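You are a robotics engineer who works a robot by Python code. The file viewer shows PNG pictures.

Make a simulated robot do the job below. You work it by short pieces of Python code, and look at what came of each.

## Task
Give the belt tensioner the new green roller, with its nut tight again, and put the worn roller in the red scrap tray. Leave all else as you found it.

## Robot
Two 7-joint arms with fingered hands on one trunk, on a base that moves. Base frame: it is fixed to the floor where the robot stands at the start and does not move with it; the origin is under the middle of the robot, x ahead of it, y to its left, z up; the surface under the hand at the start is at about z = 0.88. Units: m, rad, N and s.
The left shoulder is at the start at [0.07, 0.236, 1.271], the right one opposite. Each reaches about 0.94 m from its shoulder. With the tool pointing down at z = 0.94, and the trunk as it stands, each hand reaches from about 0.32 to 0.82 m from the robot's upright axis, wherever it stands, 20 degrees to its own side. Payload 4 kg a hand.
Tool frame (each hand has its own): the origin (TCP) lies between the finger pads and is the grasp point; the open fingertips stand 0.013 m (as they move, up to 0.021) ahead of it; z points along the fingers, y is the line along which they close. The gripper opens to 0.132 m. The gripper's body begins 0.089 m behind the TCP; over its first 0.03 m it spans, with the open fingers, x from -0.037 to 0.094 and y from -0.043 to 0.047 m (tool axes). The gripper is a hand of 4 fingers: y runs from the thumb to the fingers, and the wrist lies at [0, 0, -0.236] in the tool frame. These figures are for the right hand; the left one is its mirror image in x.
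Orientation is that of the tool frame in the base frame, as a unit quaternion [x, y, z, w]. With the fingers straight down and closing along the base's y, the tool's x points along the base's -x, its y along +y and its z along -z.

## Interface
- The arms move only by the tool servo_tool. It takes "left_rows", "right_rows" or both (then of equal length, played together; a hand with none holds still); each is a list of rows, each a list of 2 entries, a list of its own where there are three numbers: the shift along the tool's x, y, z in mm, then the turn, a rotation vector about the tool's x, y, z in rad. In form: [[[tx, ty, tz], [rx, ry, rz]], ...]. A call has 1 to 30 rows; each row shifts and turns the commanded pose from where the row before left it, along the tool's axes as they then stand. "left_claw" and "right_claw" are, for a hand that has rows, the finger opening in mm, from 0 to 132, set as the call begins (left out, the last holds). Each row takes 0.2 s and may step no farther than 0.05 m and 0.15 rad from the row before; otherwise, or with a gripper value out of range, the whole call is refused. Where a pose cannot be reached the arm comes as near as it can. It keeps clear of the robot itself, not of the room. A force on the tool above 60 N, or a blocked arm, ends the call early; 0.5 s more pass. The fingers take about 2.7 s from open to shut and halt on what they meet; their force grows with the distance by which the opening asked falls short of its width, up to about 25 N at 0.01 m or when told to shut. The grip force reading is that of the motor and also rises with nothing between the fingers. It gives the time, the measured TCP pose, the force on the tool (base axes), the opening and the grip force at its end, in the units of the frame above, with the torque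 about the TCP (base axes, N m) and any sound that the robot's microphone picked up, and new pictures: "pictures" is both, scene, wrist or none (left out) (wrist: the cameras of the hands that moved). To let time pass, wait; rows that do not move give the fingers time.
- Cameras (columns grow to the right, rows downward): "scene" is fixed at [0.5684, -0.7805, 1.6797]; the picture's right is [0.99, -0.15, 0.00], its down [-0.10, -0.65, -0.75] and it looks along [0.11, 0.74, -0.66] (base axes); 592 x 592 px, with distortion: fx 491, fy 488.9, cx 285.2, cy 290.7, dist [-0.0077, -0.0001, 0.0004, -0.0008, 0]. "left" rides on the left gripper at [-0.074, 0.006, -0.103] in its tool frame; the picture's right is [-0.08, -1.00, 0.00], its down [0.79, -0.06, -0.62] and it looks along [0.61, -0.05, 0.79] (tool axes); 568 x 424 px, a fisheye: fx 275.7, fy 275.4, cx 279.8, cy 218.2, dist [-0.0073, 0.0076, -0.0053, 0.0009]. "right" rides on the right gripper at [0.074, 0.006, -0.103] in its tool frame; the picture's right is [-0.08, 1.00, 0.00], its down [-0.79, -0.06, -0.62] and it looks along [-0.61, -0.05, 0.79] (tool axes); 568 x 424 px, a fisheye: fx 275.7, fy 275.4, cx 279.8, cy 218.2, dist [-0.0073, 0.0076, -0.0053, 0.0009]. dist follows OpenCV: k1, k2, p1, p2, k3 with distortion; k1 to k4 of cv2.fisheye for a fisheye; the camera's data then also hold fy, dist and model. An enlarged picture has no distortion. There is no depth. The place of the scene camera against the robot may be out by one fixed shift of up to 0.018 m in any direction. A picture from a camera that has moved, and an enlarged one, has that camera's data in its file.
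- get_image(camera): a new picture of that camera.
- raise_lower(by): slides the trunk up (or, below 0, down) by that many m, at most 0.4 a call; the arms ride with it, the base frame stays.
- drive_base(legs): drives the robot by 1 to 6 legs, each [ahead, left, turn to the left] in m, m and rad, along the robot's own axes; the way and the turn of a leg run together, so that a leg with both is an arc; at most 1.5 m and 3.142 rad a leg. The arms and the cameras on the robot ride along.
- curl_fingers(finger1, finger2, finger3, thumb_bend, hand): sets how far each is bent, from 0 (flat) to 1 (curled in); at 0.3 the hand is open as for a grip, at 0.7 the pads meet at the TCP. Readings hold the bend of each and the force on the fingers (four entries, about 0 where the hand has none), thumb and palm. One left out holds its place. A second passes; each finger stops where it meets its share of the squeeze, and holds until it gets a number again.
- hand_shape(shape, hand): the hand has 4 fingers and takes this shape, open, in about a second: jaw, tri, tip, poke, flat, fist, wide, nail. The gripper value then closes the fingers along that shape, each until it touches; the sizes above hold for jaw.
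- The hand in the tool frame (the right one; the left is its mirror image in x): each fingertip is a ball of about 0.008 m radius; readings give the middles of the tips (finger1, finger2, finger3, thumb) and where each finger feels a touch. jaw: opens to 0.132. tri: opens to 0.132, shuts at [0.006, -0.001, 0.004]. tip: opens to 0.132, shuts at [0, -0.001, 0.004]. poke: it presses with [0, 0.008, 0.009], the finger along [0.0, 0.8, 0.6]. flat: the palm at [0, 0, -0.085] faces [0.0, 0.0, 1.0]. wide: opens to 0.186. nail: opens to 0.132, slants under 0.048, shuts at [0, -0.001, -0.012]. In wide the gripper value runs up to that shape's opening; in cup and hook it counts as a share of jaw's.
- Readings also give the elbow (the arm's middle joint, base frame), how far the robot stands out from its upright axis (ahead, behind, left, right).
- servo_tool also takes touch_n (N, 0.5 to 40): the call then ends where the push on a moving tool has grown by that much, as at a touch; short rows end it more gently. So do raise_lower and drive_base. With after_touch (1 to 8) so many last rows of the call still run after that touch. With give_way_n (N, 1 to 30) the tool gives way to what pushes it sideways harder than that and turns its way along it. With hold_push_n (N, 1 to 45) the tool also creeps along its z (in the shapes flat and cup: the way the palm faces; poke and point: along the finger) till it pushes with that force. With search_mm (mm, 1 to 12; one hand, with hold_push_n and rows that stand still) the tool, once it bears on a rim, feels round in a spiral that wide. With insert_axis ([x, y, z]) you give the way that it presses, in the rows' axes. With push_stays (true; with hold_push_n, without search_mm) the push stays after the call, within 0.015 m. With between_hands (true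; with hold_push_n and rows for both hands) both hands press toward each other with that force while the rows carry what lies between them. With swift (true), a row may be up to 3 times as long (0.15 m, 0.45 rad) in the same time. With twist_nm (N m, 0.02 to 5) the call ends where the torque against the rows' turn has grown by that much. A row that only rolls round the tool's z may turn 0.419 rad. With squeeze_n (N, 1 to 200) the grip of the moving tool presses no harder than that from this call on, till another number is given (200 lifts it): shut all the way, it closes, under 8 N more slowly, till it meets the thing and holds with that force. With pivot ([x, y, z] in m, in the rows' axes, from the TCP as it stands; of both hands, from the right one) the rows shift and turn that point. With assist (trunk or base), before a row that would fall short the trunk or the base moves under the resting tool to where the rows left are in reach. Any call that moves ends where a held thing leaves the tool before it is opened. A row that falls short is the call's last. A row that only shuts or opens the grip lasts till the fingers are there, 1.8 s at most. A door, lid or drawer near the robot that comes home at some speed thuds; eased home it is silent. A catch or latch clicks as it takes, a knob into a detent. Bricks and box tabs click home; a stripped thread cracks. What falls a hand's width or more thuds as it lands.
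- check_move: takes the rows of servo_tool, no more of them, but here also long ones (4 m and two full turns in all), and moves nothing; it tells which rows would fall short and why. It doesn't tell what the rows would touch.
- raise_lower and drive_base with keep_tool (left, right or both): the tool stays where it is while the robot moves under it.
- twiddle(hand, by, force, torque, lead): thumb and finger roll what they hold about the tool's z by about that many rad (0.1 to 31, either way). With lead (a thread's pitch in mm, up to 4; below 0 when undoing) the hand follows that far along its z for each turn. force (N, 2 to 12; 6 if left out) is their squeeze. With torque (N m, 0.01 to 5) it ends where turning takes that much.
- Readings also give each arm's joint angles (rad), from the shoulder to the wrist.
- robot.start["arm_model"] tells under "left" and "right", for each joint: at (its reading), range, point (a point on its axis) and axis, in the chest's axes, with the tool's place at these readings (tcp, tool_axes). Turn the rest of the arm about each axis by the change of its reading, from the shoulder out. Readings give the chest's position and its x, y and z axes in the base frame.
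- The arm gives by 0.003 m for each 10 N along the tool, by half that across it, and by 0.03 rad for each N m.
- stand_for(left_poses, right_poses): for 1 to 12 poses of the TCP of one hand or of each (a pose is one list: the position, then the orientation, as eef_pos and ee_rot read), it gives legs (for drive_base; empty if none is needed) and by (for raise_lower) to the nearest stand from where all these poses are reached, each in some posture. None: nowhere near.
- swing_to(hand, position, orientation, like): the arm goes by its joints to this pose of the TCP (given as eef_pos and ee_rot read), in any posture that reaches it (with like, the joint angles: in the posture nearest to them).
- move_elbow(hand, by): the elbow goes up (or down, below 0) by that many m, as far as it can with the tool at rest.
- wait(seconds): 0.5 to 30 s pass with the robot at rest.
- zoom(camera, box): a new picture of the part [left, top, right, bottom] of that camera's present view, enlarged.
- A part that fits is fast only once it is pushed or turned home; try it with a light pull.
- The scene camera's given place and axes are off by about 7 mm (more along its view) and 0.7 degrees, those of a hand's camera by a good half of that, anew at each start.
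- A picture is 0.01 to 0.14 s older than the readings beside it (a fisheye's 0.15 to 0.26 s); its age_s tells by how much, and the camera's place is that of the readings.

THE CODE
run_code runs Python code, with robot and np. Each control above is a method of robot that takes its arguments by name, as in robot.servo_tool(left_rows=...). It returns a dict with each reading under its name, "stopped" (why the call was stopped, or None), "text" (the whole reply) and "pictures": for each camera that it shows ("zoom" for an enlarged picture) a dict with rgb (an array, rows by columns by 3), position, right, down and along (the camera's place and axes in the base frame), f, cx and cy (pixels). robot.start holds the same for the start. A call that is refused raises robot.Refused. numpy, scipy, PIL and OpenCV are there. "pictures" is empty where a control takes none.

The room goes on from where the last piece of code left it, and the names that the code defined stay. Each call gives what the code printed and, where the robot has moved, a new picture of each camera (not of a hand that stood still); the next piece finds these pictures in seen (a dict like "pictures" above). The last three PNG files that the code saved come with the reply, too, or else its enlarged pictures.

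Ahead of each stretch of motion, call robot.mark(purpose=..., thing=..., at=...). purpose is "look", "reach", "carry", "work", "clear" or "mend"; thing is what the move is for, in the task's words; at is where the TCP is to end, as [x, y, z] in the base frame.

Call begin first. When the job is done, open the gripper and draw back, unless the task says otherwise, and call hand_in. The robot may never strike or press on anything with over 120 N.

Request:
begin()

```text
The code runs in /workdir/runs/start0.
t: 0.0
left_eef_pos: [0.4844, 0.0231, 1.1533]
left_ee_rot: [0.0, 1.0, 0.001, -0.001]
left_wrist_force: [0.3, -0.6, -0.3]
left_torque: [0.0, -0.03, -0.02]
left_grip_width: 0.1319
left_gripper_force: 0.1
left_shape: jaw
left_bend: [0.3, 0.3, 0.3, 0.3]
left_finger forces: [0.0, 0.1, 0.0, 0.0, 0.0, 0.1]
left_fingertips: [[-0.0226, 0.0742, 0.0052], [0.0002, 0.0743, 0.0055], [0.023, 0.0738, 0.0044], [0.0005, -0.0757, 0.0041]]
left_joint angles: [2.388, 0.19, -2.03, 1.751, -1.147, 0.735, -1.611]
left_elbow: [0.3175, 0.2706, 1.5139]
right_eef_pos: [0.4441, -0.3342, 1.1106]
right_ee_rot: [0.0, 1.0, 0.0, 0.001]
right_wrist_force: [-0.4, -0.5, -0.2]
right_torque: [0.01, 0.0, 0.0]
right_grip_width: 0.132
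right_gripper_force: 0.0
right_shape: jaw
right_bend: [0.3, 0.3, 0.3, 0.3]
right_finger forces: [0.0, 0.1, 0.0, 0.1, 0.0, 0.1]
right_fingertips: [[0.0225, 0.0739, 0.0051], [-0.0001, 0.075, 0.0058], [-0.0233, 0.0743, 0.0048], [-0.0002, -0.0749, 0.0041]]
right_joint angles: [-0.377, 2.347, 0.471, 2.101, -1.133, 0.578, 0.998]
right_elbow: [0.1888, -0.4702, 1.4955]
trunk travel left (down, up): [-0.75, 0.19]
robot x, y, heading: [-0.0014, -0.002, 0.001]
stands out: [0.585, 0.288, 0.339, 0.559]
chest position: [0.0033, -0.0015, 1.2709]
chest axes: [[1.0, 0.0, -0.0031], [0.0, 1.0, 0.0012], [0.0031, -0.0012, 1.0]]
at 0 s; pictures: scene, right, left
```

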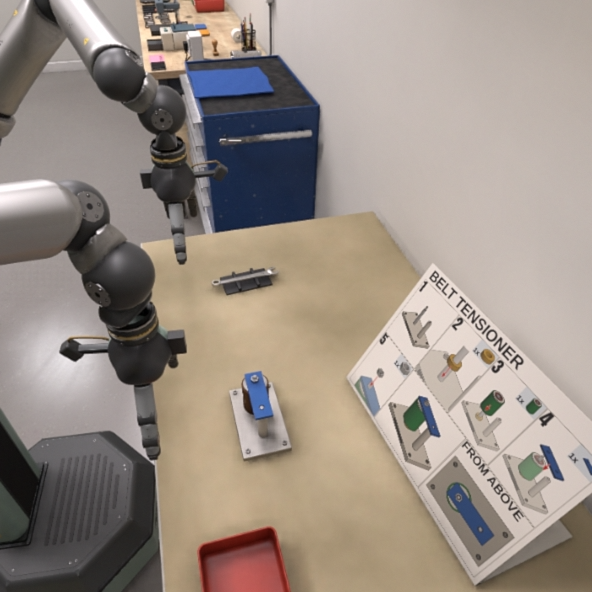

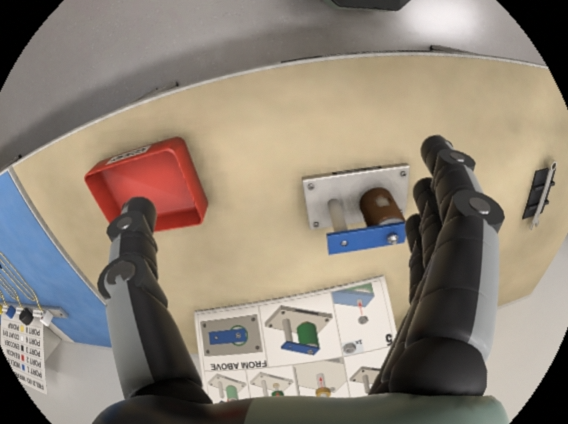

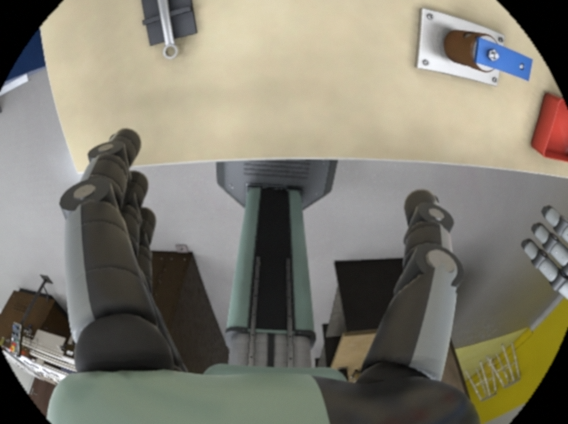

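```python
from PIL import Image
import os
def save(p,name):
    Image.fromarray(np.asarray(p['rgb']).astype(np.uint8)).save(name)
z=robot.zoom(camera='scene',box=[340,250,592,592]); save(z['pictures']['zoom'],'a.png')
z=robot.zoom(camera='scene',box=[205,355,315,465]); save(z['pictures']['zoom'],'b.png')
z=robot.zoom(camera='scene',box=[195,230,295,330]); save(z['pictures']['zoom'],'c.png')
print(z['text'])
print({k:v for k,v in z['pictures']['zoom'].items() if k!='rgb'})
print(robot.start.keys())
for c in robot.start['pictures']:
    print(c,{k:v for k,v in robot.start['pictures'][c].items() if k!='rgb'})
print(robot.start['arm_model'])
```

```text
5.90 times; it has an f, cx and cy of its own
{'position': array([ 0.5684, -0.7805,  1.6797]), 'right': array([ 0.9889, -0.1487,  0.    ]), 'down': array([-0.0984, -0.6546, -0.7495]), 'along': array([ 0.1114,  0.7412, -0.662 ]), 'f': 2894.8, 'cx': 532.8, 'cy': 359.3, 'age_s': 0.04}
dict_keys(['stopped', 'text', 't', 'left_eef_pos', 'left_ee_rot', 'left_wrist_force', 'left_torque', 'left_grip_width', 'left_gripper_force', 'left_shape', 'left_bend', 'left_finger forces', 'left_fingertips', 'left_joint angles', 'left_elbow', 'right_eef_pos', 'right_ee_rot', 'right_wrist_force', 'right_torque', 'right_grip_width', 'right_gripper_force', 'right_shape', 'right_bend', 'right_finger forces', 'right_fingertips', 'right_joint angles', 'right_elbow', 'trunk travel left (down, up)', 'robot x, y, heading', 'stands out', 'chest position', 'chest axes', 'pictures', 'arm_model'])
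scene {'position': array([ 0.5684, -0.7805,  1.6797]), 'right': array([ 0.9889, -0.1487,  0.    ]), 'down': array([-0.0984, -0.6546, -0.7495]), 'along': array([ 0.1114,  0.7412, -0.662 ]), 'f': 491.0, 'cx': 285.2, 'cy': 290.7, 'fy': 488.9, 'dist': array([-0.0077, -0.0001,  0.0004, -0.0008,  0.    ]), 'model': 'radial', 'age_s': 0.04}
right {'position': array([ 0.3694, -0.33  ,  1.2149]), 'right': array([7.840e-02, 9.969e-01, 8.000e-04]), 'down': array([ 0.7846, -0.0623,  0.6167]), 'along': array([ 0.6149, -0.0477, -0.7871]), 'f': 275.7, 'cx': 279.8, 'cy': 218.2, 'fy': 275.4, 'dist': array([-0.0073,  0.0076, -0.0053,  0.0009]), 'model': 'fisheye', 'age_s': 0.234}
left {'position': array([0.5583, 0.0293, 1.2572]), 'right': array([ 7.620e-02, -9.971e-01, -7.000e-04]), 'down': array([-0.7849, -0.0604,  0.6167]), 'along': array([-0.6149, -0.0464, -0.7872]), 'f': 275.7, 'cx': 279.8, 'cy': 218.2, 'fy': 275.4, 'dist': array([-0.0073,  0.0076, -0.0053,  0.0009]), 'model': 'fisheye', 'age_s': 0.193}
{'left': {'at': [2.38744, 0.19042, -2.02964, 1.74987, -1.1472, 0.73513, -1.61042], 'range': [[-1.15192, 2.96706], [-0.40143, 2.56563], [-2.56563, 2.56563], [0.03491, 2.51327], [-1.46608, 1.46608], [-2.00713, 2.00713], [-3.00197, 3.00197]], 'point': [[0.066, 0.1637, 0.0003], [0.066, 0.237, 0.0002], [0.1359, 0.2568, 0.075], [0.3126, 0.2754, 0.2439], [0.4235, 0.0241, 0.1804], [0.4764, 0.0261, 0.1224], [0.4767, 0.026, 0.0674]], 'axis': [[0.0, -1.0, 0.0012], [-0.7309, 0.0008, 0.6825], [-0.6701, -0.1901, -0.7175], [0.5981, 0.4342, -0.6737], [-0.7377, -0.0302, -0.6744], [-0.0396, 0.9992, -0.0014], [-0.0051, 0.0012, 1.0]], 'slides': [False, False, False, False, False, False, False], 'tcp': [0.4776, 0.0258, -0.1139], 'tool_axes': [[-1.0, -0.0001, -0.0051], [-0.0001, 1.0, -0.0012], [0.0051, -0.0012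, -1.0]]}, 'right': {'at': [-0.37734, 2.34799, 0.47141, 2.1012, -1.13342, 0.5784, 0.99763], 'range': [[-1.15192, 2.96706], [-0.40143, 2.56563], [-2.56563, 2.56563], [0.03491, 2.51327], [-1.46608, 1.46608], [-2.00713, 2.00713], [-3.00197, 3.00197]], 'point': [[0.066, -0.1608, 0.0007], [0.066, -0.234, 0.0008], [0.0928, -0.3082, 0.0689], [0.1848, -0.4714, 0.227], [0.3995, -0.3078, 0.1457], [0.4359, -0.3311, 0.0802], [0.4362, -0.3312, 0.0252]], 'axis': [[0.0, -1.0, 0.0012], [-0.9308, 0.0004, 0.3655], [0.2563, -0.7122, 0.6536], [-0.1905, 0.6257, 0.7565], [0.7005, -0.4533, 0.5513], [0.5424, 0.8401, 0.0016], [0.0054, -0.0016, -1.0]], 'slides': [False, False, False, False, False, False, False], 'tcp': [0.4372, -0.3315, -0.1561], 'tool_axes': [[-1.0, 0.0001, -0.0054], [0.0001, 1.0, -0.0016], [0.0054, -0.0016, -1.0]]}}
at 0 s; pictures: a.png, b.png, c.png
```

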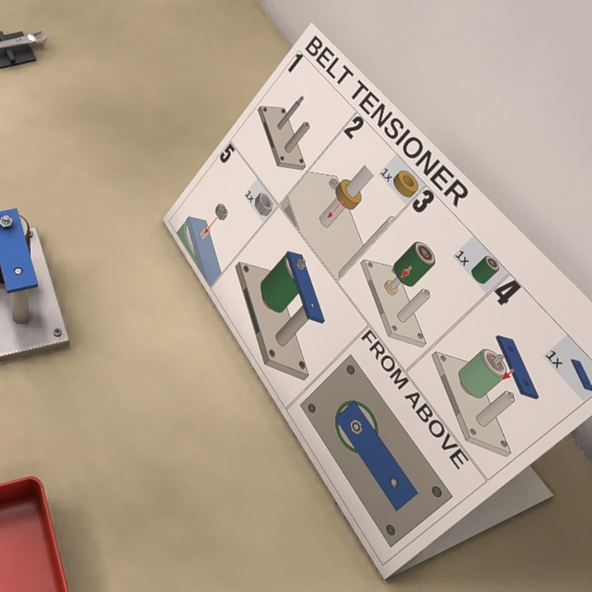

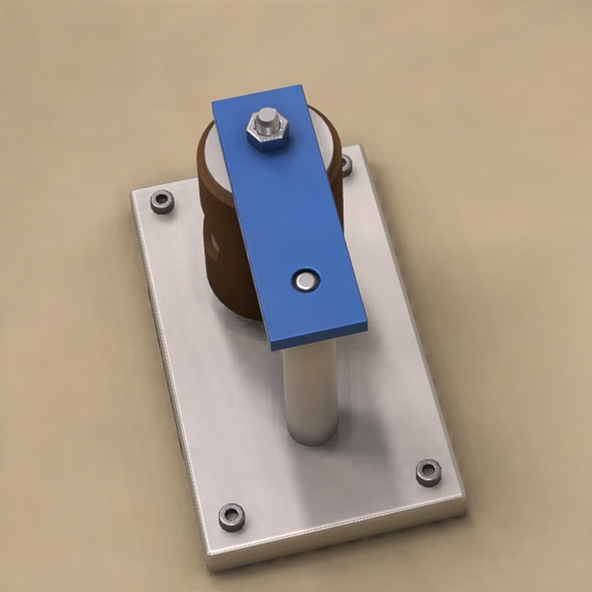

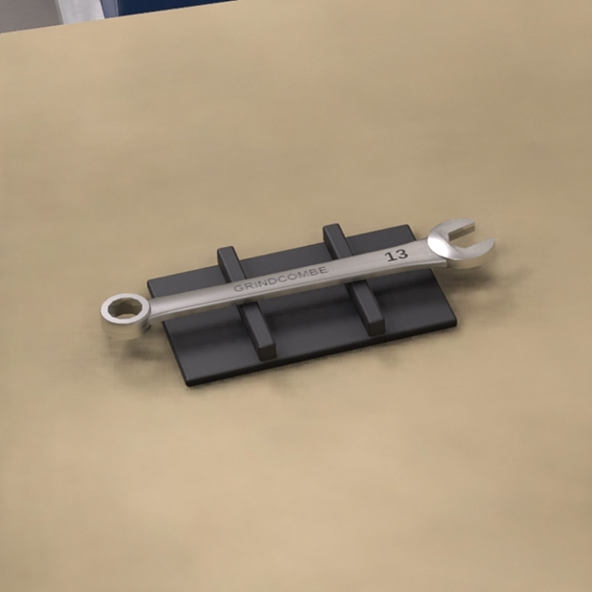

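```python
z=robot.zoom(camera='right',box=[0,100,240,424]); save(z['pictures']['zoom'],'a.png')
z=robot.zoom(camera='right',box=[280,140,430,290]); save(z['pictures']['zoom'],'b.png')
z=robot.zoom(camera='scene',box=[130,0,330,200]); save(z['pictures']['zoom'],'c.png')
```

```text
at 0 s; pictures: a.png, b.png, c.png
```

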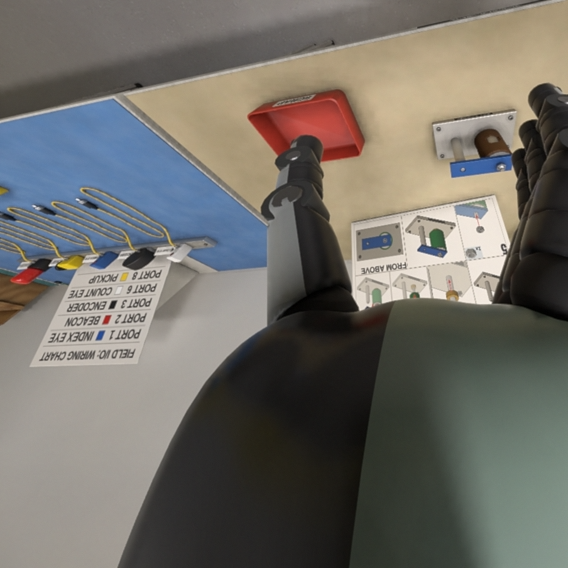

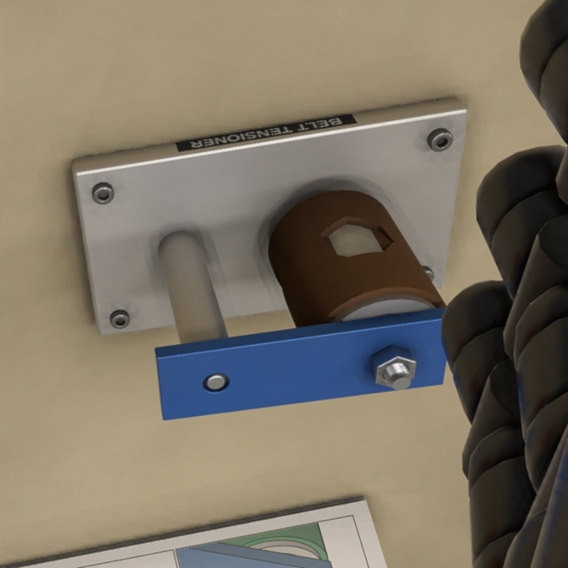

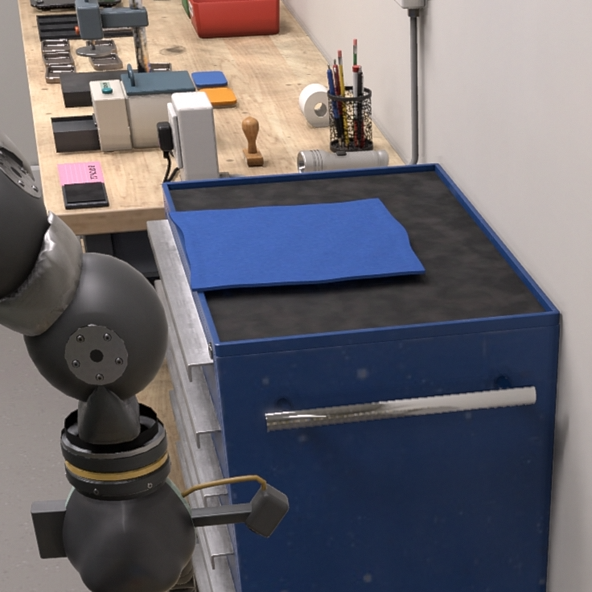

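```python
z=robot.zoom(camera='right',box=[60,120,260,320]); save(z['pictures']['zoom'],'a.png')
z=robot.zoom(camera='right',box=[420,60,568,330]); save(z['pictures']['zoom'],'b.png')
z=robot.zoom(camera='scene',box=[130,400,330,592]); save(z['pictures']['zoom'],'c.png')
```

```text
at 0 s; pictures: a.png, b.png, c.png
```

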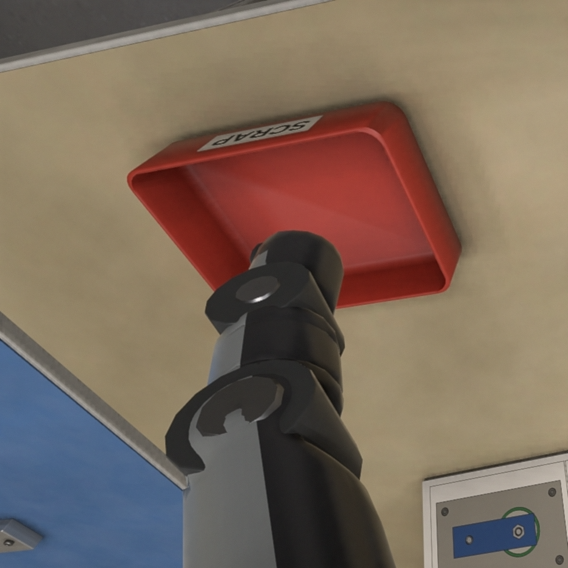

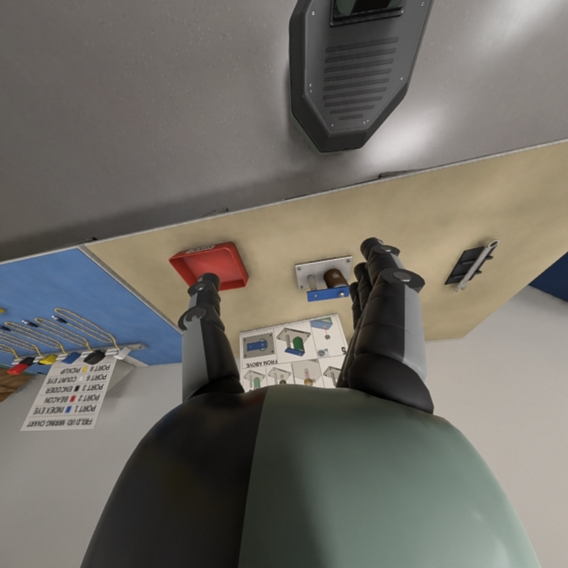

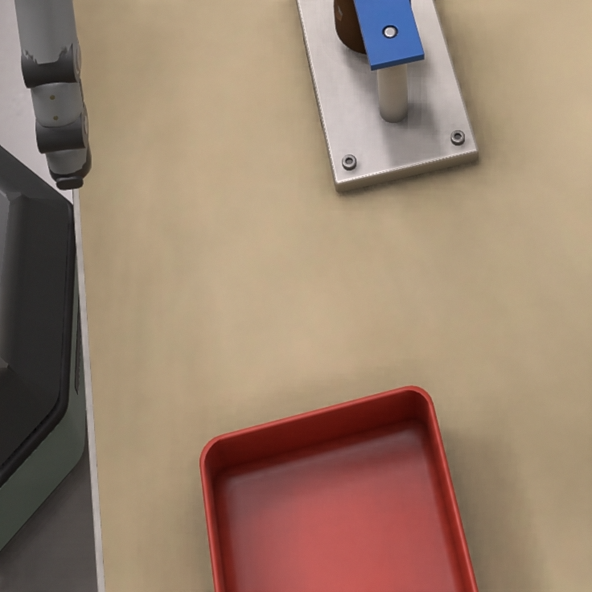

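```python
z=robot.zoom(camera='scene',box=[385,290,515,420]); save(z['pictures']['zoom'],'a.png')
z=robot.zoom(camera='scene',box=[455,380,592,517]); save(z['pictures']['zoom'],'b.png')
z=robot.zoom(camera='scene',box=[340,345,470,475]); save(z['pictures']['zoom'],'c.png')
```

```text
at 0 s; pictures: a.png, b.png, c.png
```

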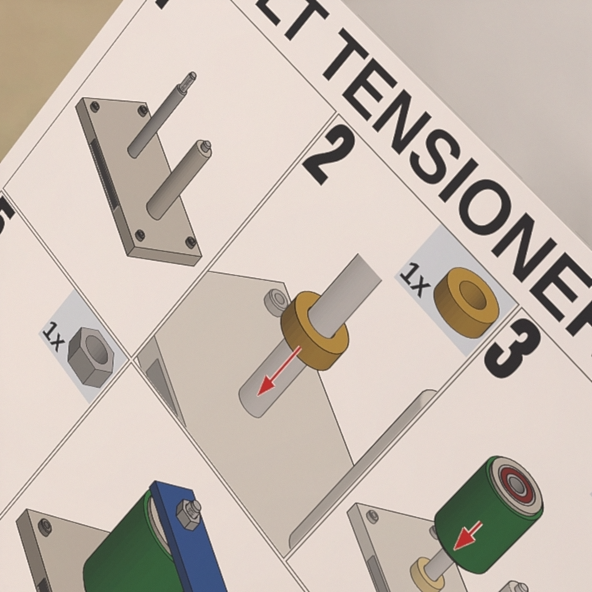

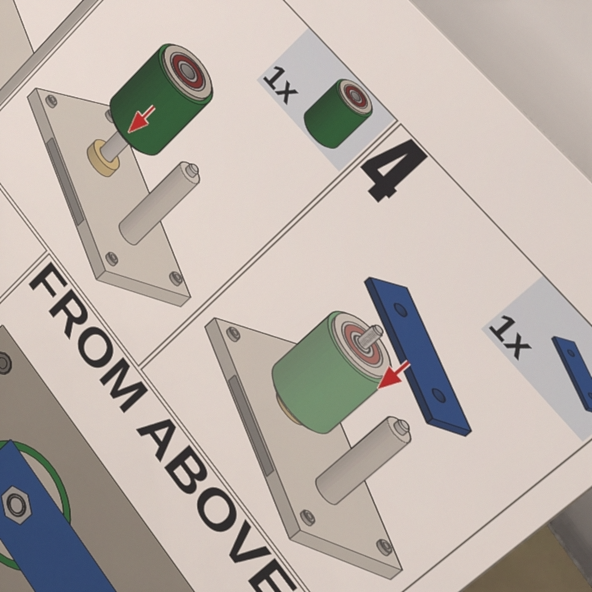

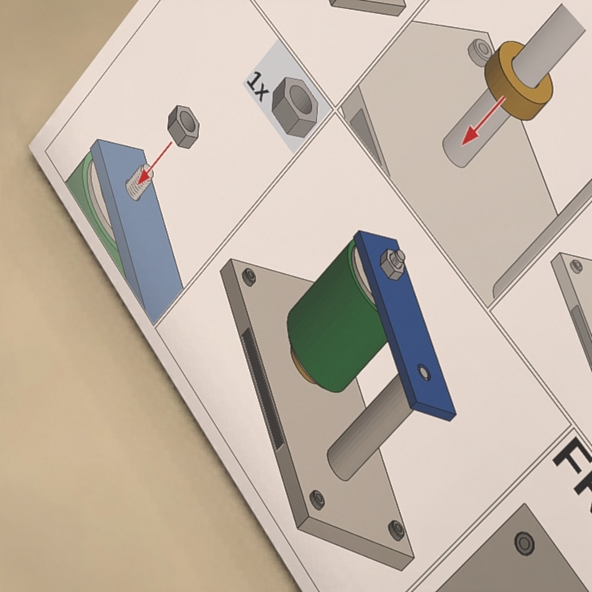

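```python
import cv2
from scipy.spatial.transform import Rotation as Rot
from scipy.optimize import least_squares
np.set_printoptions(precision=4,suppress=True,linewidth=160)
def axes(p):
    R=np.array([p['right'],p['down'],p['along']],float).T
    u,s,vt=np.linalg.svd(R); return u@vt
def ray(p,uv):
    u,v=uv; f=p['f']; fy=p.get('fy',f)
    K=np.array([[f,0,p['cx']],[0,fy,p['cy']],[0,0,1.]])
    m=p.get('model')
    if m=='fisheye':
        x=(u-p['cx'])/f;y=(v-p['cy'])/fy; td=np.hypot(x,y); k=p['dist']; t=td
        for i in range(20):
            t=td/(1+k[0]*t**2+k[1]*t**4+k[2]*t**6+k[3]*t**8)
        d=np.array([x/max(td,1e-12)*np.sin(t),y/max(td,1e-12)*np.sin(t),np.cos(t)])
    elif m=='radial':
        q=cv2.undistortPoints(np.array([[[u,v]]],float),K,np.array(p['dist'],float))[0,0]; d=np.array([q[0],q[1],1])
    else:
        d=np.array([(u-p['cx'])/f,(v-p['cy'])/fy,1])
    d=axes(p)@d; return np.array(p['position'],float),d/np.linalg.norm(d)
def proj(p,X):
    c=axes(p).T@(np.array(X,float)-p['position']); f=p['f']; fy=p.get('fy',f); m=p.get('model')
    if m=='fisheye':
        r=np.hypot(c[0],c[1]); t=np.arctan2(r,c[2]); k=p['dist']; td=t*(1+k[0]*t**2+k[1]*t**4+k[2]*t**6+k[3]*t**8)
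        return np.array([p['cx']+f*td*c[0]/r,p['cy']+fy*td*c[1]/r])
    x,y=c[0]/c[2],c[1]/c[2]
    if m=='radial':
        k1,k2,p1,p2,k3=p['dist']; r2=x*x+y*y; s=1+k1*r2+k2*r2*r2+k3*r2**3
        x,y=x*s+2*p1*x*y+p2*(r2+2*x*x),y*s+p1*(r2+2*y*y)+2*p2*x*y
    return np.array([p['cx']+f*x,p['cy']+fy*y])
def onz(p,uv,z):
    o,d=ray(p,uv); return o+d*(z-o[2])/d[2]
def tri(obs):
    A=np.zeros((3,3));b=np.zeros(3)
    rs=[ray(p,uv) for p,uv in obs]
    for o,d in rs:
        M=np.eye(3)-np.outer(d,d);A+=M;b+=M@o
    X=np.linalg.solve(A,b)
    return X,[round(1000*np.linalg.norm(np.cross(X-o,d)),2) for o,d in rs]
def zoom(cam,box,name=None):
    z=robot.zoom(camera=cam,box=[int(round(b)) for b in box])['pictures']['zoom']
    if name: save(z,name)
    return z
S0=robot.start['pictures']
zs_t=zoom('scene',[205,355,315,465]); zs_s=zoom('scene',[195,230,295,330]); zr_t=zoom('right',[280,140,430,290])
zl_t=zoom('left',[405,0,545,110],'a.png'); zl_s=zoom('left',[120,0,220,80],'b.png'); zr_s=zoom('right',[500,145,568,245],'c.png')
for z in (zl_t,zl_s,zr_s): print({k:v for k,v in z.items() if k!='rgb'})
print('stud',tri([(zs_t,(267,115)),(zr_t,(400,382))]))
print('pin',tri([(zs_t,(306,281)),(zr_t,(216,383))]))
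print('bolt near-right',tri([(zs_t,(231,514)),(zr_t,(103,194))]))
print('bolt far-right',tri([(zs_t,(428,469)),(zr_t,(120,320))]))
print('bolt near-left',tri([(zs_t,(161,199)),(zr_t,(441,141))]))
for z in (0.88,): 
    print(onz(zs_s,(125,307),0.90),onz(zs_s,(465,238),0.90))
```

```text
{'position': array([0.5583, 0.0293, 1.2572]), 'right': array([ 0.0762, -0.9971, -0.0007]), 'down': array([-0.7849, -0.0604,  0.6167]), 'along': array([-0.6149, -0.0464, -0.7872]), 'f': 335.1, 'cx': -150.7, 'cy': 718.4, 'age_s': 0.193}
{'position': array([0.5583, 0.0293, 1.2572]), 'right': array([ 0.0762, -0.9971, -0.0007]), 'down': array([-0.7849, -0.0604,  0.6167]), 'along': array([-0.6149, -0.0464, -0.7872]), 'f': 862.5, 'cx': 772.4, 'cy': 1050.7, 'age_s': 0.193}
{'position': array([ 0.3694, -0.33  ,  1.2149]), 'right': array([0.0784, 0.9969, 0.0008]), 'down': array([ 0.7846, -0.0623,  0.6167]), 'along': array([ 0.6149, -0.0477, -0.7871]), 'f': 713.5, 'cx': -738.8, 'cy': 391.6, 'age_s': 0.234}
stud (array([ 0.5987, -0.2112,  0.9788]), [np.float64(6.18), np.float64(6.18)])
pin (array([ 0.6055, -0.2721,  0.967 ]), [np.float64(5.68), np.float64(5.68)])
bolt near-right (array([ 0.5741, -0.304 ,  0.8824]), [np.float64(3.54), np.float64(3.54)])
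bolt far-right (array([ 0.6417, -0.2976,  0.8849]), [np.float64(4.38), np.float64(4.38)])
bolt near-left (array([ 0.5599, -0.1675,  0.8808]), [np.float64(5.31), np.float64(5.31)])
[0.537  0.1501 0.9   ] [0.6826 0.1742 0.9   ]
at 0 s; pictures: a.png, b.png, c.png
```

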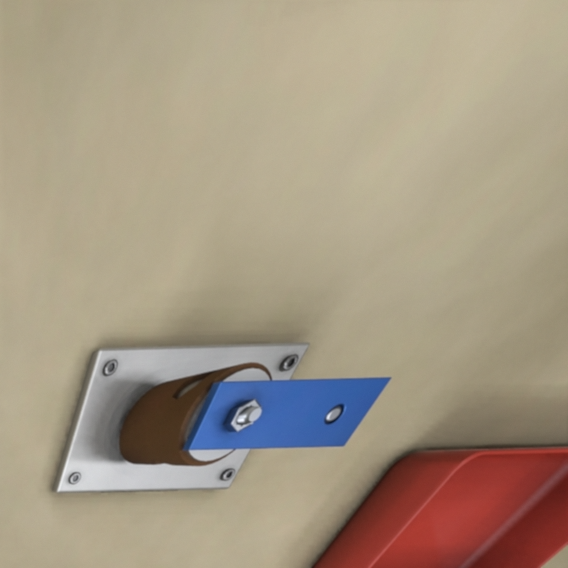

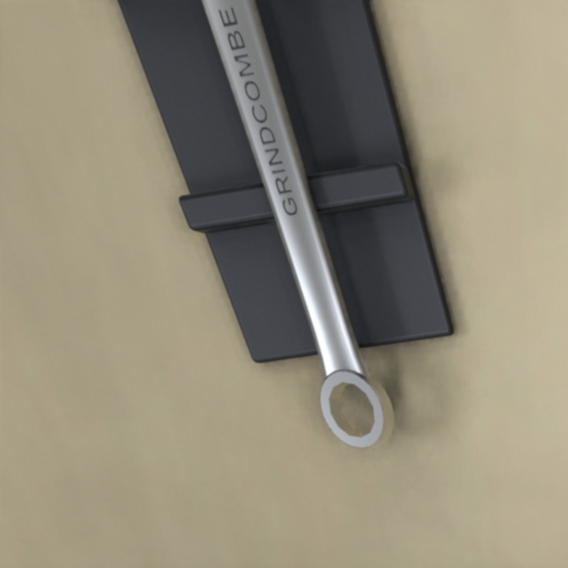

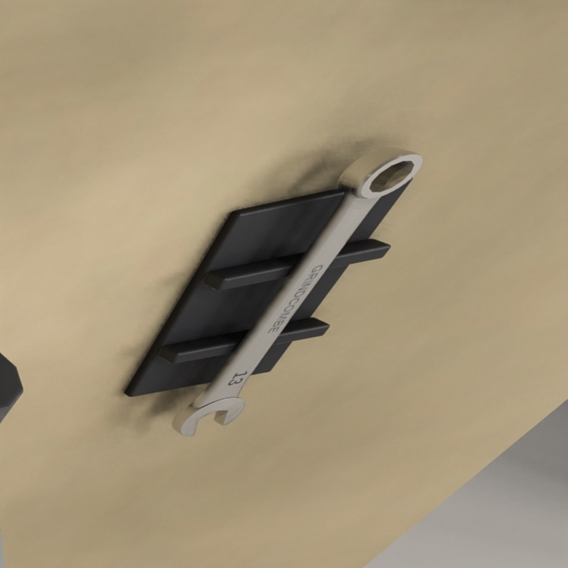

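```python
def pose(r,h): return np.array(r[h+'_eef_pos'],float),Rot.from_quat(r[h+'_ee_rot']).as_matrix()
CAL={c:np.zeros(6) for c in ('scene','left','right')}
def cal(p,cam,c=None):
    # correction in the camera's own axes: shift (m), rotation (rad)
    c=CAL[cam] if c is None else c
    R=axes(p); q=dict(p); q['position']=np.array(p['position'],float)+R@c[:3]
    R2=R@Rot.from_rotvec(c[3:]).as_matrix(); q['right'],q['down'],q['along']=R2.T
    return q
OBS=[]  # name, cam, pic, uv, sigma px
def add(cam,p,d,s=1.5):
    for k,uv in d.items(): OBS.append((k,cam,p,np.array(uv,float),s))
add('scene',zs_t,dict(stud=(267,115),pin=(306,281),b00=(231,514),b10=(428,469),b01=(161,199),p01=(212,101),p11=(301,85),p10=(367,320),p00=(271,341)))
add('right',zr_t,dict(stud=(400,382),pin=(216,383),b00=(103,194),b10=(120,320),b01=(441,141),p11=(444,384),p10=(163,419),p00=(157,359)))
add('left',zl_t,dict(stud=(254,413),pin=(335,413),b00=(228,474),b10=(290,361),b01=(75,478),p11=(222,382),p10=(391,377),p00=(345,446),p01=(188,449)))
add('scene',zs_s,dict(ring=(125,307),r00=(187,382),r10=(457,320),r01=(147,281),jawA=(494,240),jawB=(474,220)))
add('left',zl_s,dict(ring=(352,409),r00=(452,332),r01=(254,360)))
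add('right',zr_s,dict(ring=(391,176),r00=(233,212),r10=(126,393)))
KNOWN={}
def BA(verbose=True):
    names=sorted({o[0] for o in OBS if o[0] not in KNOWN and sum(1 for q in OBS if q[0]==o[0])>1})
    X0=[tri([(cal(o[2],o[1]),o[3]) for o in OBS if o[0]==n])[0] for n in names]
    cams=['scene','left','right']
    def res(x,ret=False):
        C={c:x[6*i:6*i+6] for i,c in enumerate(cams)}
        P={n:x[18+3*i:21+3*i] for i,n in enumerate(names)}; P.update(KNOWN)
        r=[];info=[]
        for n,c,p,uv,s in OBS:
            if n in P:
                e=proj(cal(p,c,C[c]),P[n])-uv; r+=list(e/s); info.append((n,c,e))
        r+=list(C['scene'][:3]/0.010)+list(C['scene'][3:]/0.008)
        for c in ('left','right'): r+=list(C[c][:3]/0.0025)+list(C[c][3:]/0.0045)
        if ret: return C,P,info
        return np.array(r)
    x0=np.concatenate([CAL[c] for c in cams]+X0)
    s=least_squares(res,x0,loss='soft_l1',x_scale=0.001)
    C,P,info=res(s.x,True)
    for c in cams: CAL[c]=C[c].copy()
    if verbose:
        for c in cams: print(c,C[c])
        for n in names: print(n,P[n],[(i[1][0],tuple(np.round(i[2],1).tolist())) for i in info if i[0]==n])
    return P
P=BA()
zf1=zoom('scene',[150,205,215,270],'a.png'); zf2=zoom('scene',[110,395,180,465],'b.png')
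for h in ('left','right'):
    p,R=pose(robot.start,h)
    for t in robot.start[h+'_fingertips']:
        X=p+R@t; print(h,X,proj(cal(zf1 if h=='left' else zf2,'scene'),X),proj(cal(S0[h],h),X))
```

```text
scene [-0.006  -0.0162 -0.0052 -0.0039  0.0038  0.0004]
left [ 0.      0.0017 -0.0003 -0.0034  0.0024 -0.0029]
right [-0.     -0.0001  0.0038 -0.0005 -0.0007  0.0048]
b00 [ 0.5699 -0.3028  0.8952] [('s', (-0.0, 0.3)), ('r', (0.5, 0.0)), ('l', (0.4, 0.2))]
b01 [ 0.5566 -0.1707  0.8952] [('s', (0.2, 0.1)), ('r', (0.3, -0.3)), ('l', (0.6, -0.1))]
b10 [ 0.6377 -0.296   0.895 ] [('s', (0.3, 0.2)), ('r', (0.3, 0.4)), ('l', (-0.1, 0.9))]
p00 [ 0.5875 -0.2921  0.9768] [('s', (-0.4, -0.2)), ('r', (-0.2, -0.4)), ('l', (0.2, -0.9))]
p01 [ 0.5777 -0.1924  0.9755] [('s', (-0.2, 0.0)), ('l', (0.0, -0.4))]
p10 [ 0.6188 -0.2888  0.9761] [('s', (-0.2, 0.5)), ('r', (0.5, 0.5)), ('l', (-0.1, -0.1))]
p11 [ 0.6089 -0.1899  0.9762] [('s', (-0.5, -1.5)), ('r', (-1.7, -0.2)), ('l', (-0.3, -0.5))]
pin [ 0.6013 -0.2709  0.9763] [('s', (0.2, -0.6)), ('r', (-0.6, -0.3)), ('l', (-0.1, 0.1))]
r00 [0.5587 0.1376 0.8813] [('s', (0.2, 0.9)), ('l', (0.1, -0.2)), ('r', (0.8, -0.1))]
r01 [0.5457 0.2059 0.8818] [('s', (0.3, -0.0)), ('l', (-0.0, 0.2))]
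r10 [0.6759 0.1618 0.8802] [('s', (0.0, 0.1)), ('r', (0.1, 0.0))]
ring [0.5357 0.1684 0.9002] [('s', (-0.5, -0.6)), ('l', (-0.3, 0.4)), ('r', (-0.7, 0.4))]
stud [ 0.5955 -0.211   0.9875] [('s', (0.4, 0.4)), ('r', (0.5, 0.1)), ('l', (0.1, 0.5))]
left [0.507  0.0973 1.1482] [384.7042  77.4463] [128.474 148.022]
left [0.4842 0.0974 1.1479] [281.9905  86.4338] [136.9029 187.8716]
left [0.4614 0.0969 1.1491] [177.7719  91.6081] [145.6563 223.3927]
left [ 0.4839 -0.0526  1.149 ] [276.0054 490.8768] [420.3487 208.4002]
right [ 0.4216 -0.2603  1.1055] [ 274.1301 -236.6864] [437.5374 151.2597]
right [ 0.4442 -0.2592  1.1048] [ 400.8976 -253.4386] [429.8786 190.8166]
right [ 0.4674 -0.2599  1.1058] [ 528.111  -268.8963] [420.0033 227.0905]
right [ 0.4443 -0.4091  1.1065] [361.2052 475.9975] [140.2633 212.8796]
at 0 s; pictures: a.png, b.png
```

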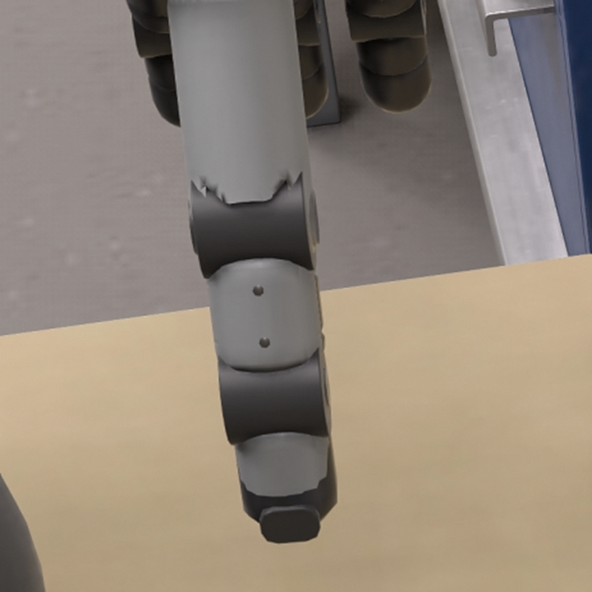

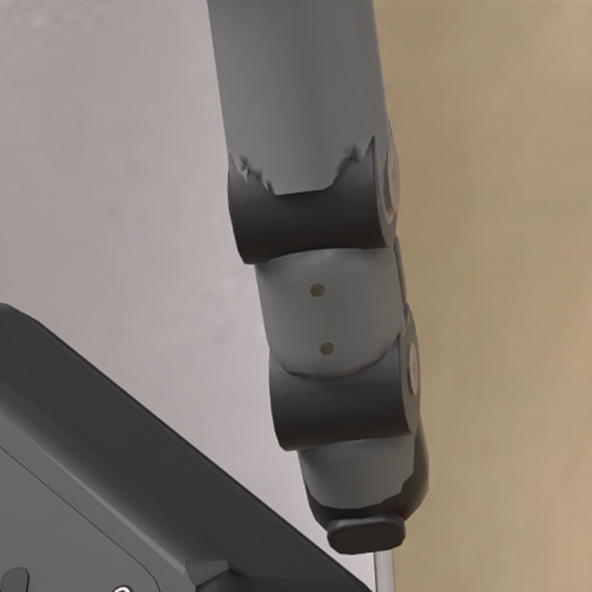

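```python
pl,Rl=pose(robot.start,'left'); pr,Rr=pose(robot.start,'right')
KNOWN['Lf1']=pl+Rl@robot.start['left_fingertips'][0]; KNOWN['Lth']=pl+Rl@robot.start['left_fingertips'][3]; KNOWN['Rth']=pr+Rr@robot.start['right_fingertips'][3]
add('scene',zf1,dict(Lf1=(394,75),Lth=(289,493)),3); add('scene',zf2,dict(Rth=(366,482)),4)
P=BA()
def big(p,box,name,k=4,pts=None,grid=20):
    im=np.asarray(p['rgb']).astype(np.uint8); l,t,r,b=[int(v) for v in box]
    c=Image.fromarray(im).crop((l,t,r,b)).resize(((r-l)*k,(b-t)*k),Image.BICUBIC); c=np.array(c)
    if grid:
        for u in range((l//grid+1)*grid,r,grid):
            x=int((u-l+.5)*k); cv2.line(c,(x,0),(x,8),(255,255,0),1); cv2.putText(c,str(u),(x-12,20),0,.35,(255,255,0),1)
        for v in range((t//grid+1)*grid,b,grid):
            y=int((v-t+.5)*k); cv2.line(c,(0,y),(8,y),(255,255,0),1); cv2.putText(c,str(v),(10,y+4),0,.35,(255,255,0),1)
    for q in (pts if pts is not None else []):
        cv2.circle(c,(int(round((q[0]-l+.5)*k)),int(round((q[1]-t+.5)*k))),1,(255,0,0),-1)
    Image.fromarray(c).save(name)
zs_s2=zoom('scene',[205,245,285,325]); big(zs_s2,[20,120,580,380],'a.png',2)
big(zl_s,[160,130,470,470],'b.png',3)
big(zr_s,[110,130,440,450],'c.png',3)
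```

```text
scene [-0.0074 -0.0177 -0.0034 -0.0049  0.0029 -0.0021]
left [ 0.0002  0.0032  0.0004 -0.0044  0.0041 -0.004 ]
right [ 0.0003 -0.0001  0.0029 -0.0005 -0.0001  0.0025]
b00 [ 0.5687 -0.3024  0.8967] [('s', (-0.1, 0.3)), ('r', (0.5, 0.0)), ('l', (0.4, -0.0))]
b01 [ 0.5551 -0.1707  0.8967] [('s', (0.1, 0.1)), ('r', (0.2, -0.3)), ('l', (0.5, -0.2))]
b10 [ 0.6363 -0.2954  0.8965] [('s', (0.2, 0.3)), ('r', (0.4, 0.4)), ('l', (-0.0, 0.6))]
p00 [ 0.5861 -0.2916  0.9781] [('s', (-0.3, -0.3)), ('r', (-0.3, -0.4)), ('l', (0.2, -0.9))]
p01 [ 0.5762 -0.1922  0.9769] [('s', (-0.2, 0.0)), ('l', (0.0, -0.3))]
p10 [ 0.6173 -0.2882  0.9774] [('s', (-0.2, 0.6)), ('r', (0.5, 0.5)), ('l', (-0.1, -0.0))]
p11 [ 0.6073 -0.1896  0.9775] [('s', (-0.4, -1.5)), ('r', (-1.7, -0.2)), ('l', (-0.4, -0.4))]
pin [ 0.5999 -0.2704  0.9777] [('s', (0.2, -0.6)), ('r', (-0.6, -0.3)), ('l', (-0.1, 0.1))]
r00 [0.5565 0.1367 0.8825] [('s', (0.3, 0.8)), ('l', (0.1, -0.2)), ('r', (0.8, -0.1))]
r01 [0.5434 0.2049 0.8827] [('s', (0.4, -0.0)), ('l', (-0.0, 0.2))]
r10 [0.6733 0.1611 0.8814] [('s', (0.1, 0.2)), ('r', (0.2, 0.0))]
ring [0.5336 0.1675 0.9013] [('s', (-0.3, -0.8)), ('l', (-0.2, 0.4)), ('r', (-0.8, 0.3))]
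stud [ 0.594  -0.2107  0.9888] [('s', (0.5, 0.4)), ('r', (0.5, 0.1)), ('l', (0.1, 0.7))]
at 0 s; pictures: a.png, b.png, c.png
```

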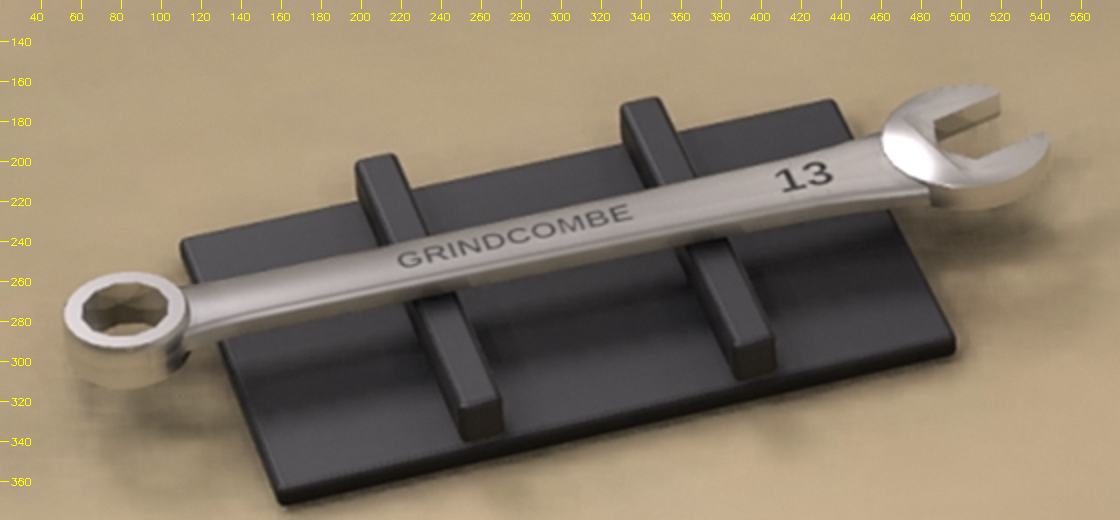

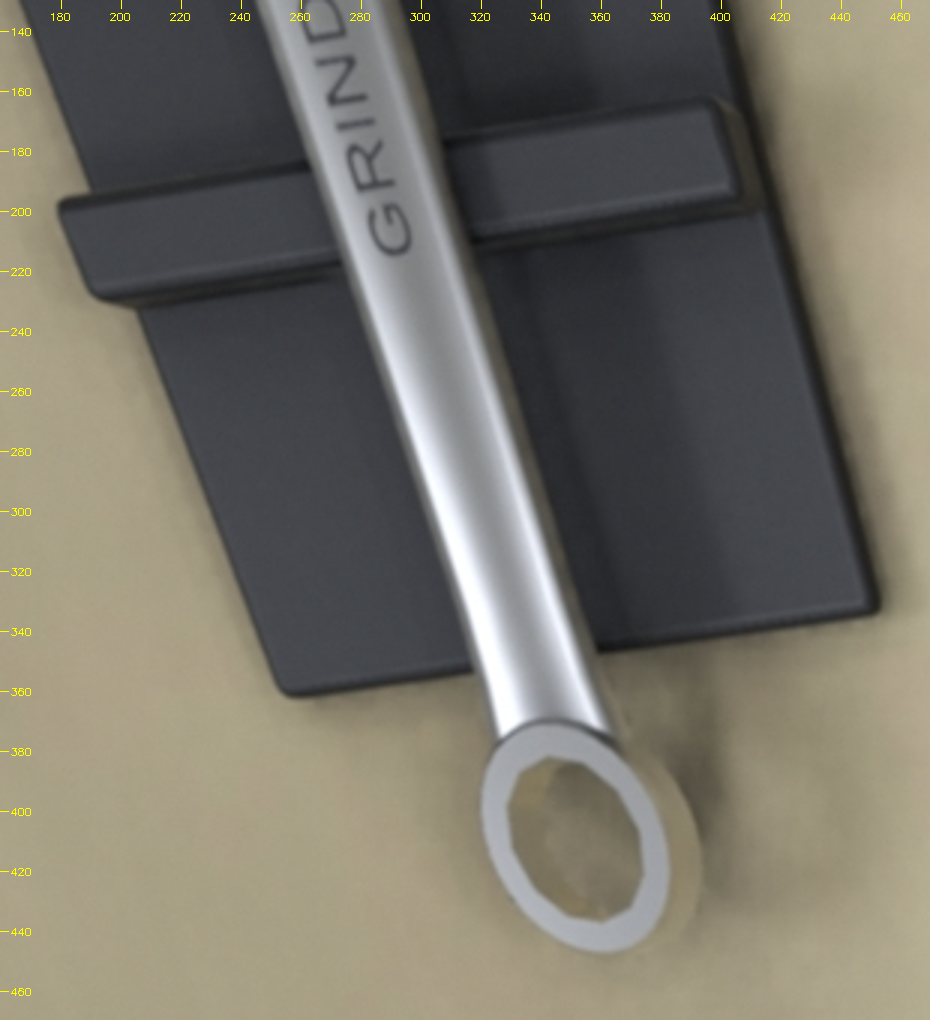

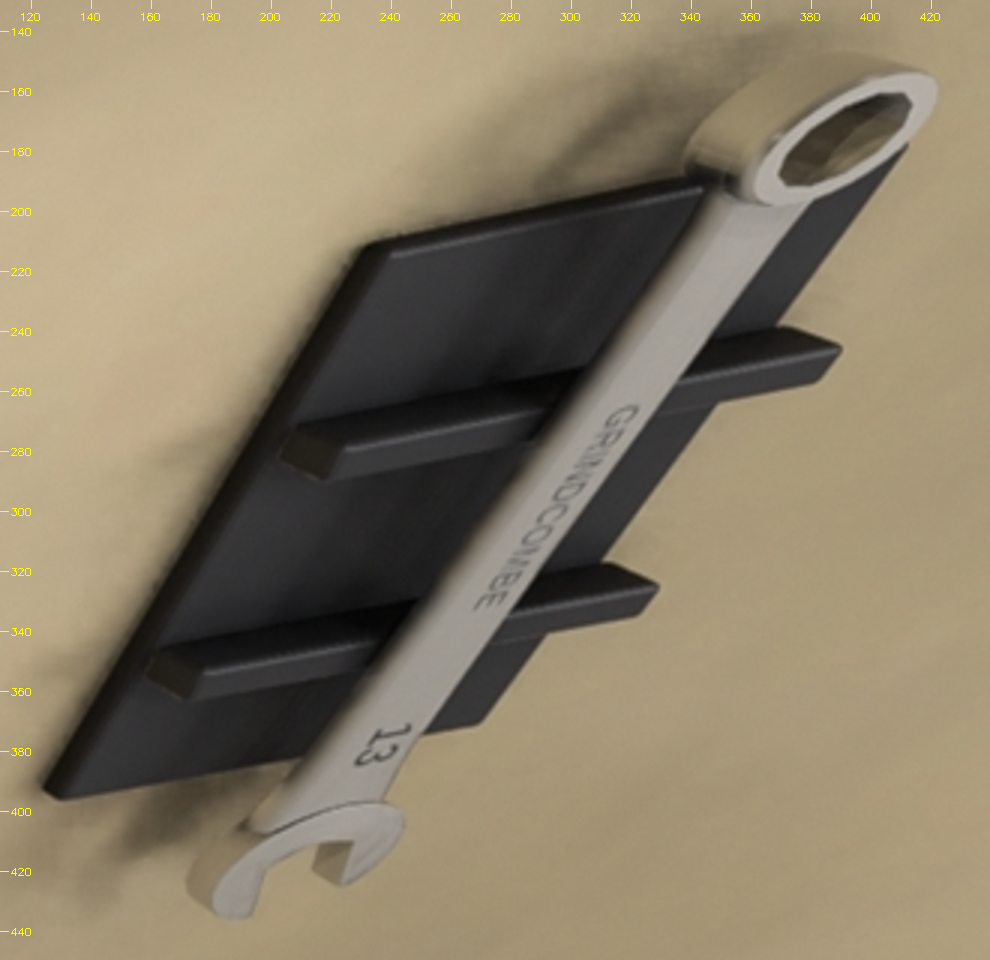

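```python
s2=cal(zs_s2,'scene'); r2=cal(zr_s,'right'); l2=cal(zl_s,'left')
def T(*o): 
    X,e=tri(list(o)); return X,[float(v) for v in e]
D={}
D['rib1 near a']=T((s2,(249,321)),(r2,(224,279)),(l2,(406,194)))
D['rib1 near b']=T((s2,(270,317)),(r2,(218,289)),(l2,(396,162)))
D['rib1 far a']=T((s2,(197,199)),(r2,(390,245)),(l2,(191,228)))
D['rib1 far b']=T((s2,(217,196)),(r2,(382,256)),(l2,(179,197)))
D['rib2 near a']=T((s2,(387,291)),(r2,(178,353)))
D['rib2 near b']=T((s2,(407,286)),(r2,(172,362)))
D['rib2 far a']=T((s2,(329,171)),(r2,(329,325)))
D['ring']=T((s2,(82.5,274)),(r2,(391,175.5)),(l2,(351.5,409)))
D['13']=T((s2,(421,207.5)),(r2,(237,378)))
D['E']=T((s2,(329,226)),(r2,(273,329)))
D['G']=T((s2,(225,249)),(r2,(318,268)),(l2,(290,209)))
D['jaw near tip']=T((s2,(540,186)),(r2,(192,435)))
D['jaw far tip']=T((s2,(519,166)),(r2,(225,424)))
ring0=D['ring'][0]; u=D['13'][0]-ring0; u[2]=0; u/=np.linalg.norm(u); v=np.array([-u[1],u[0],0])
print('heading',np.degrees(np.arctan2(u[1],u[0])))
for k,(X,e) in D.items(): print(k,X,e,'along %.1f across %.1f'%(1000*(X-ring0)@u,1000*(X-ring0)@v))
for nm,p,uvs in (('L shank edges',l2,[(290,260),(330,260),(250,130),(296,130)]),('S shank',s2,[(300,221),(300,253),(440,190),(440,228),(461,190),(500,161),(500,212)])):
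    for uv in uvs:
        X=onz(p,uv,0.897); print(nm,uv,'along %.1f across %.1f'%(1000*(X-ring0)@u,1000*(X-ring0)@v))
print('ring dia',[np.round(1000*(onz(l2,q,ring0[2])-ring0),1) for q in [(320,398),(383,418),(328,398),(374,418),(347,382),(360,436)]])
zs_n=zoom('scene',[235,360,275,400]); big(zs_n,[140,130,460,450],'a.png',3)
zr_n=zoom('right',[375,220,411,256]); big(zr_n,[130,130,450,450],'b.png',3)
zl_n=zoom('left',[475,36,511,72]); big(zl_n,[130,130,450,450],'c.png',3)
print(zs_n['f'],zr_n['f'],zl_n['f'])
```

```text
heading 9.358533530263212
rib1 near a [0.5876 0.1423 0.8944] [0.27, 0.15, 0.16] along 49.2 across -34.0
rib1 near b [0.5944 0.1445 0.8935] [0.22, 0.31, 0.11] along 56.3 across -32.9
rib1 far a [0.5747 0.2097 0.8939] [0.29, 0.27, 0.14] along 47.4 across 34.7
rib1 far b [0.5814 0.2115 0.8933] [0.58, 0.76, 0.21] along 54.3 across 35.4
rib2 near a [0.6346 0.1515 0.894 ] [0.32, 0.32] along 97.0 across -32.5
rib2 near b [0.6417 0.1543 0.8929] [0.26, 0.26] along 104.5 across -30.9
rib2 far a [0.6213 0.2172 0.8949] [0.31, 0.31] along 94.6 across 34.5
ring [0.5336 0.1678 0.9006] [0.48, 0.48, 0.06] along 0.0 across 0.0
13 [0.6503 0.187  0.8998] [0.47, 0.47] along 118.3 across -0.0
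E [0.6181 0.1823 0.8993] [0.42, 0.42] along 85.7 across 0.6
G [0.5817 0.1761 0.899 ] [0.83, 0.6, 0.44] along 48.8 across 0.4
jaw near tip [0.6924 0.1921 0.9002] [0.4, 0.4] along 160.7 across -1.8
jaw far tip [0.6869 0.2076 0.8981] [1.02, 1.02] along 157.7 across 14.3
L shank edges (290, 260) along 37.7 across 6.2
L shank edges (330, 260) along 36.7 across -6.1
L shank edges (250, 130) along 65.6 across 5.9
L shank edges (296, 130) along 64.5 across -7.4
S shank (300, 221) along 77.6 across 8.2
S shank (300, 253) along 73.3 across -8.2
S shank (440, 190) along 128.1 across 9.7
S shank (440, 228) along 122.4 across -10.0
S shank (461, 190) along 135.0 across 7.5
S shank (500, 161) along 152.6 across 18.7
S shank (500, 212) along 144.5 across -8.1
ring dia [array([2.2, 9.8, 0. ]), array([ -1.5, -10. ,   0. ]), array([2.4, 7.1, 0. ]), array([-1.8, -7. ,  0. ]), array([ 7.2, -0.1,  0. ]), array([-7.2, -1.2,  0. ])]
7227.8 2118.9 1227.9
at 0 s; pictures: a.png, b.png, c.png
```

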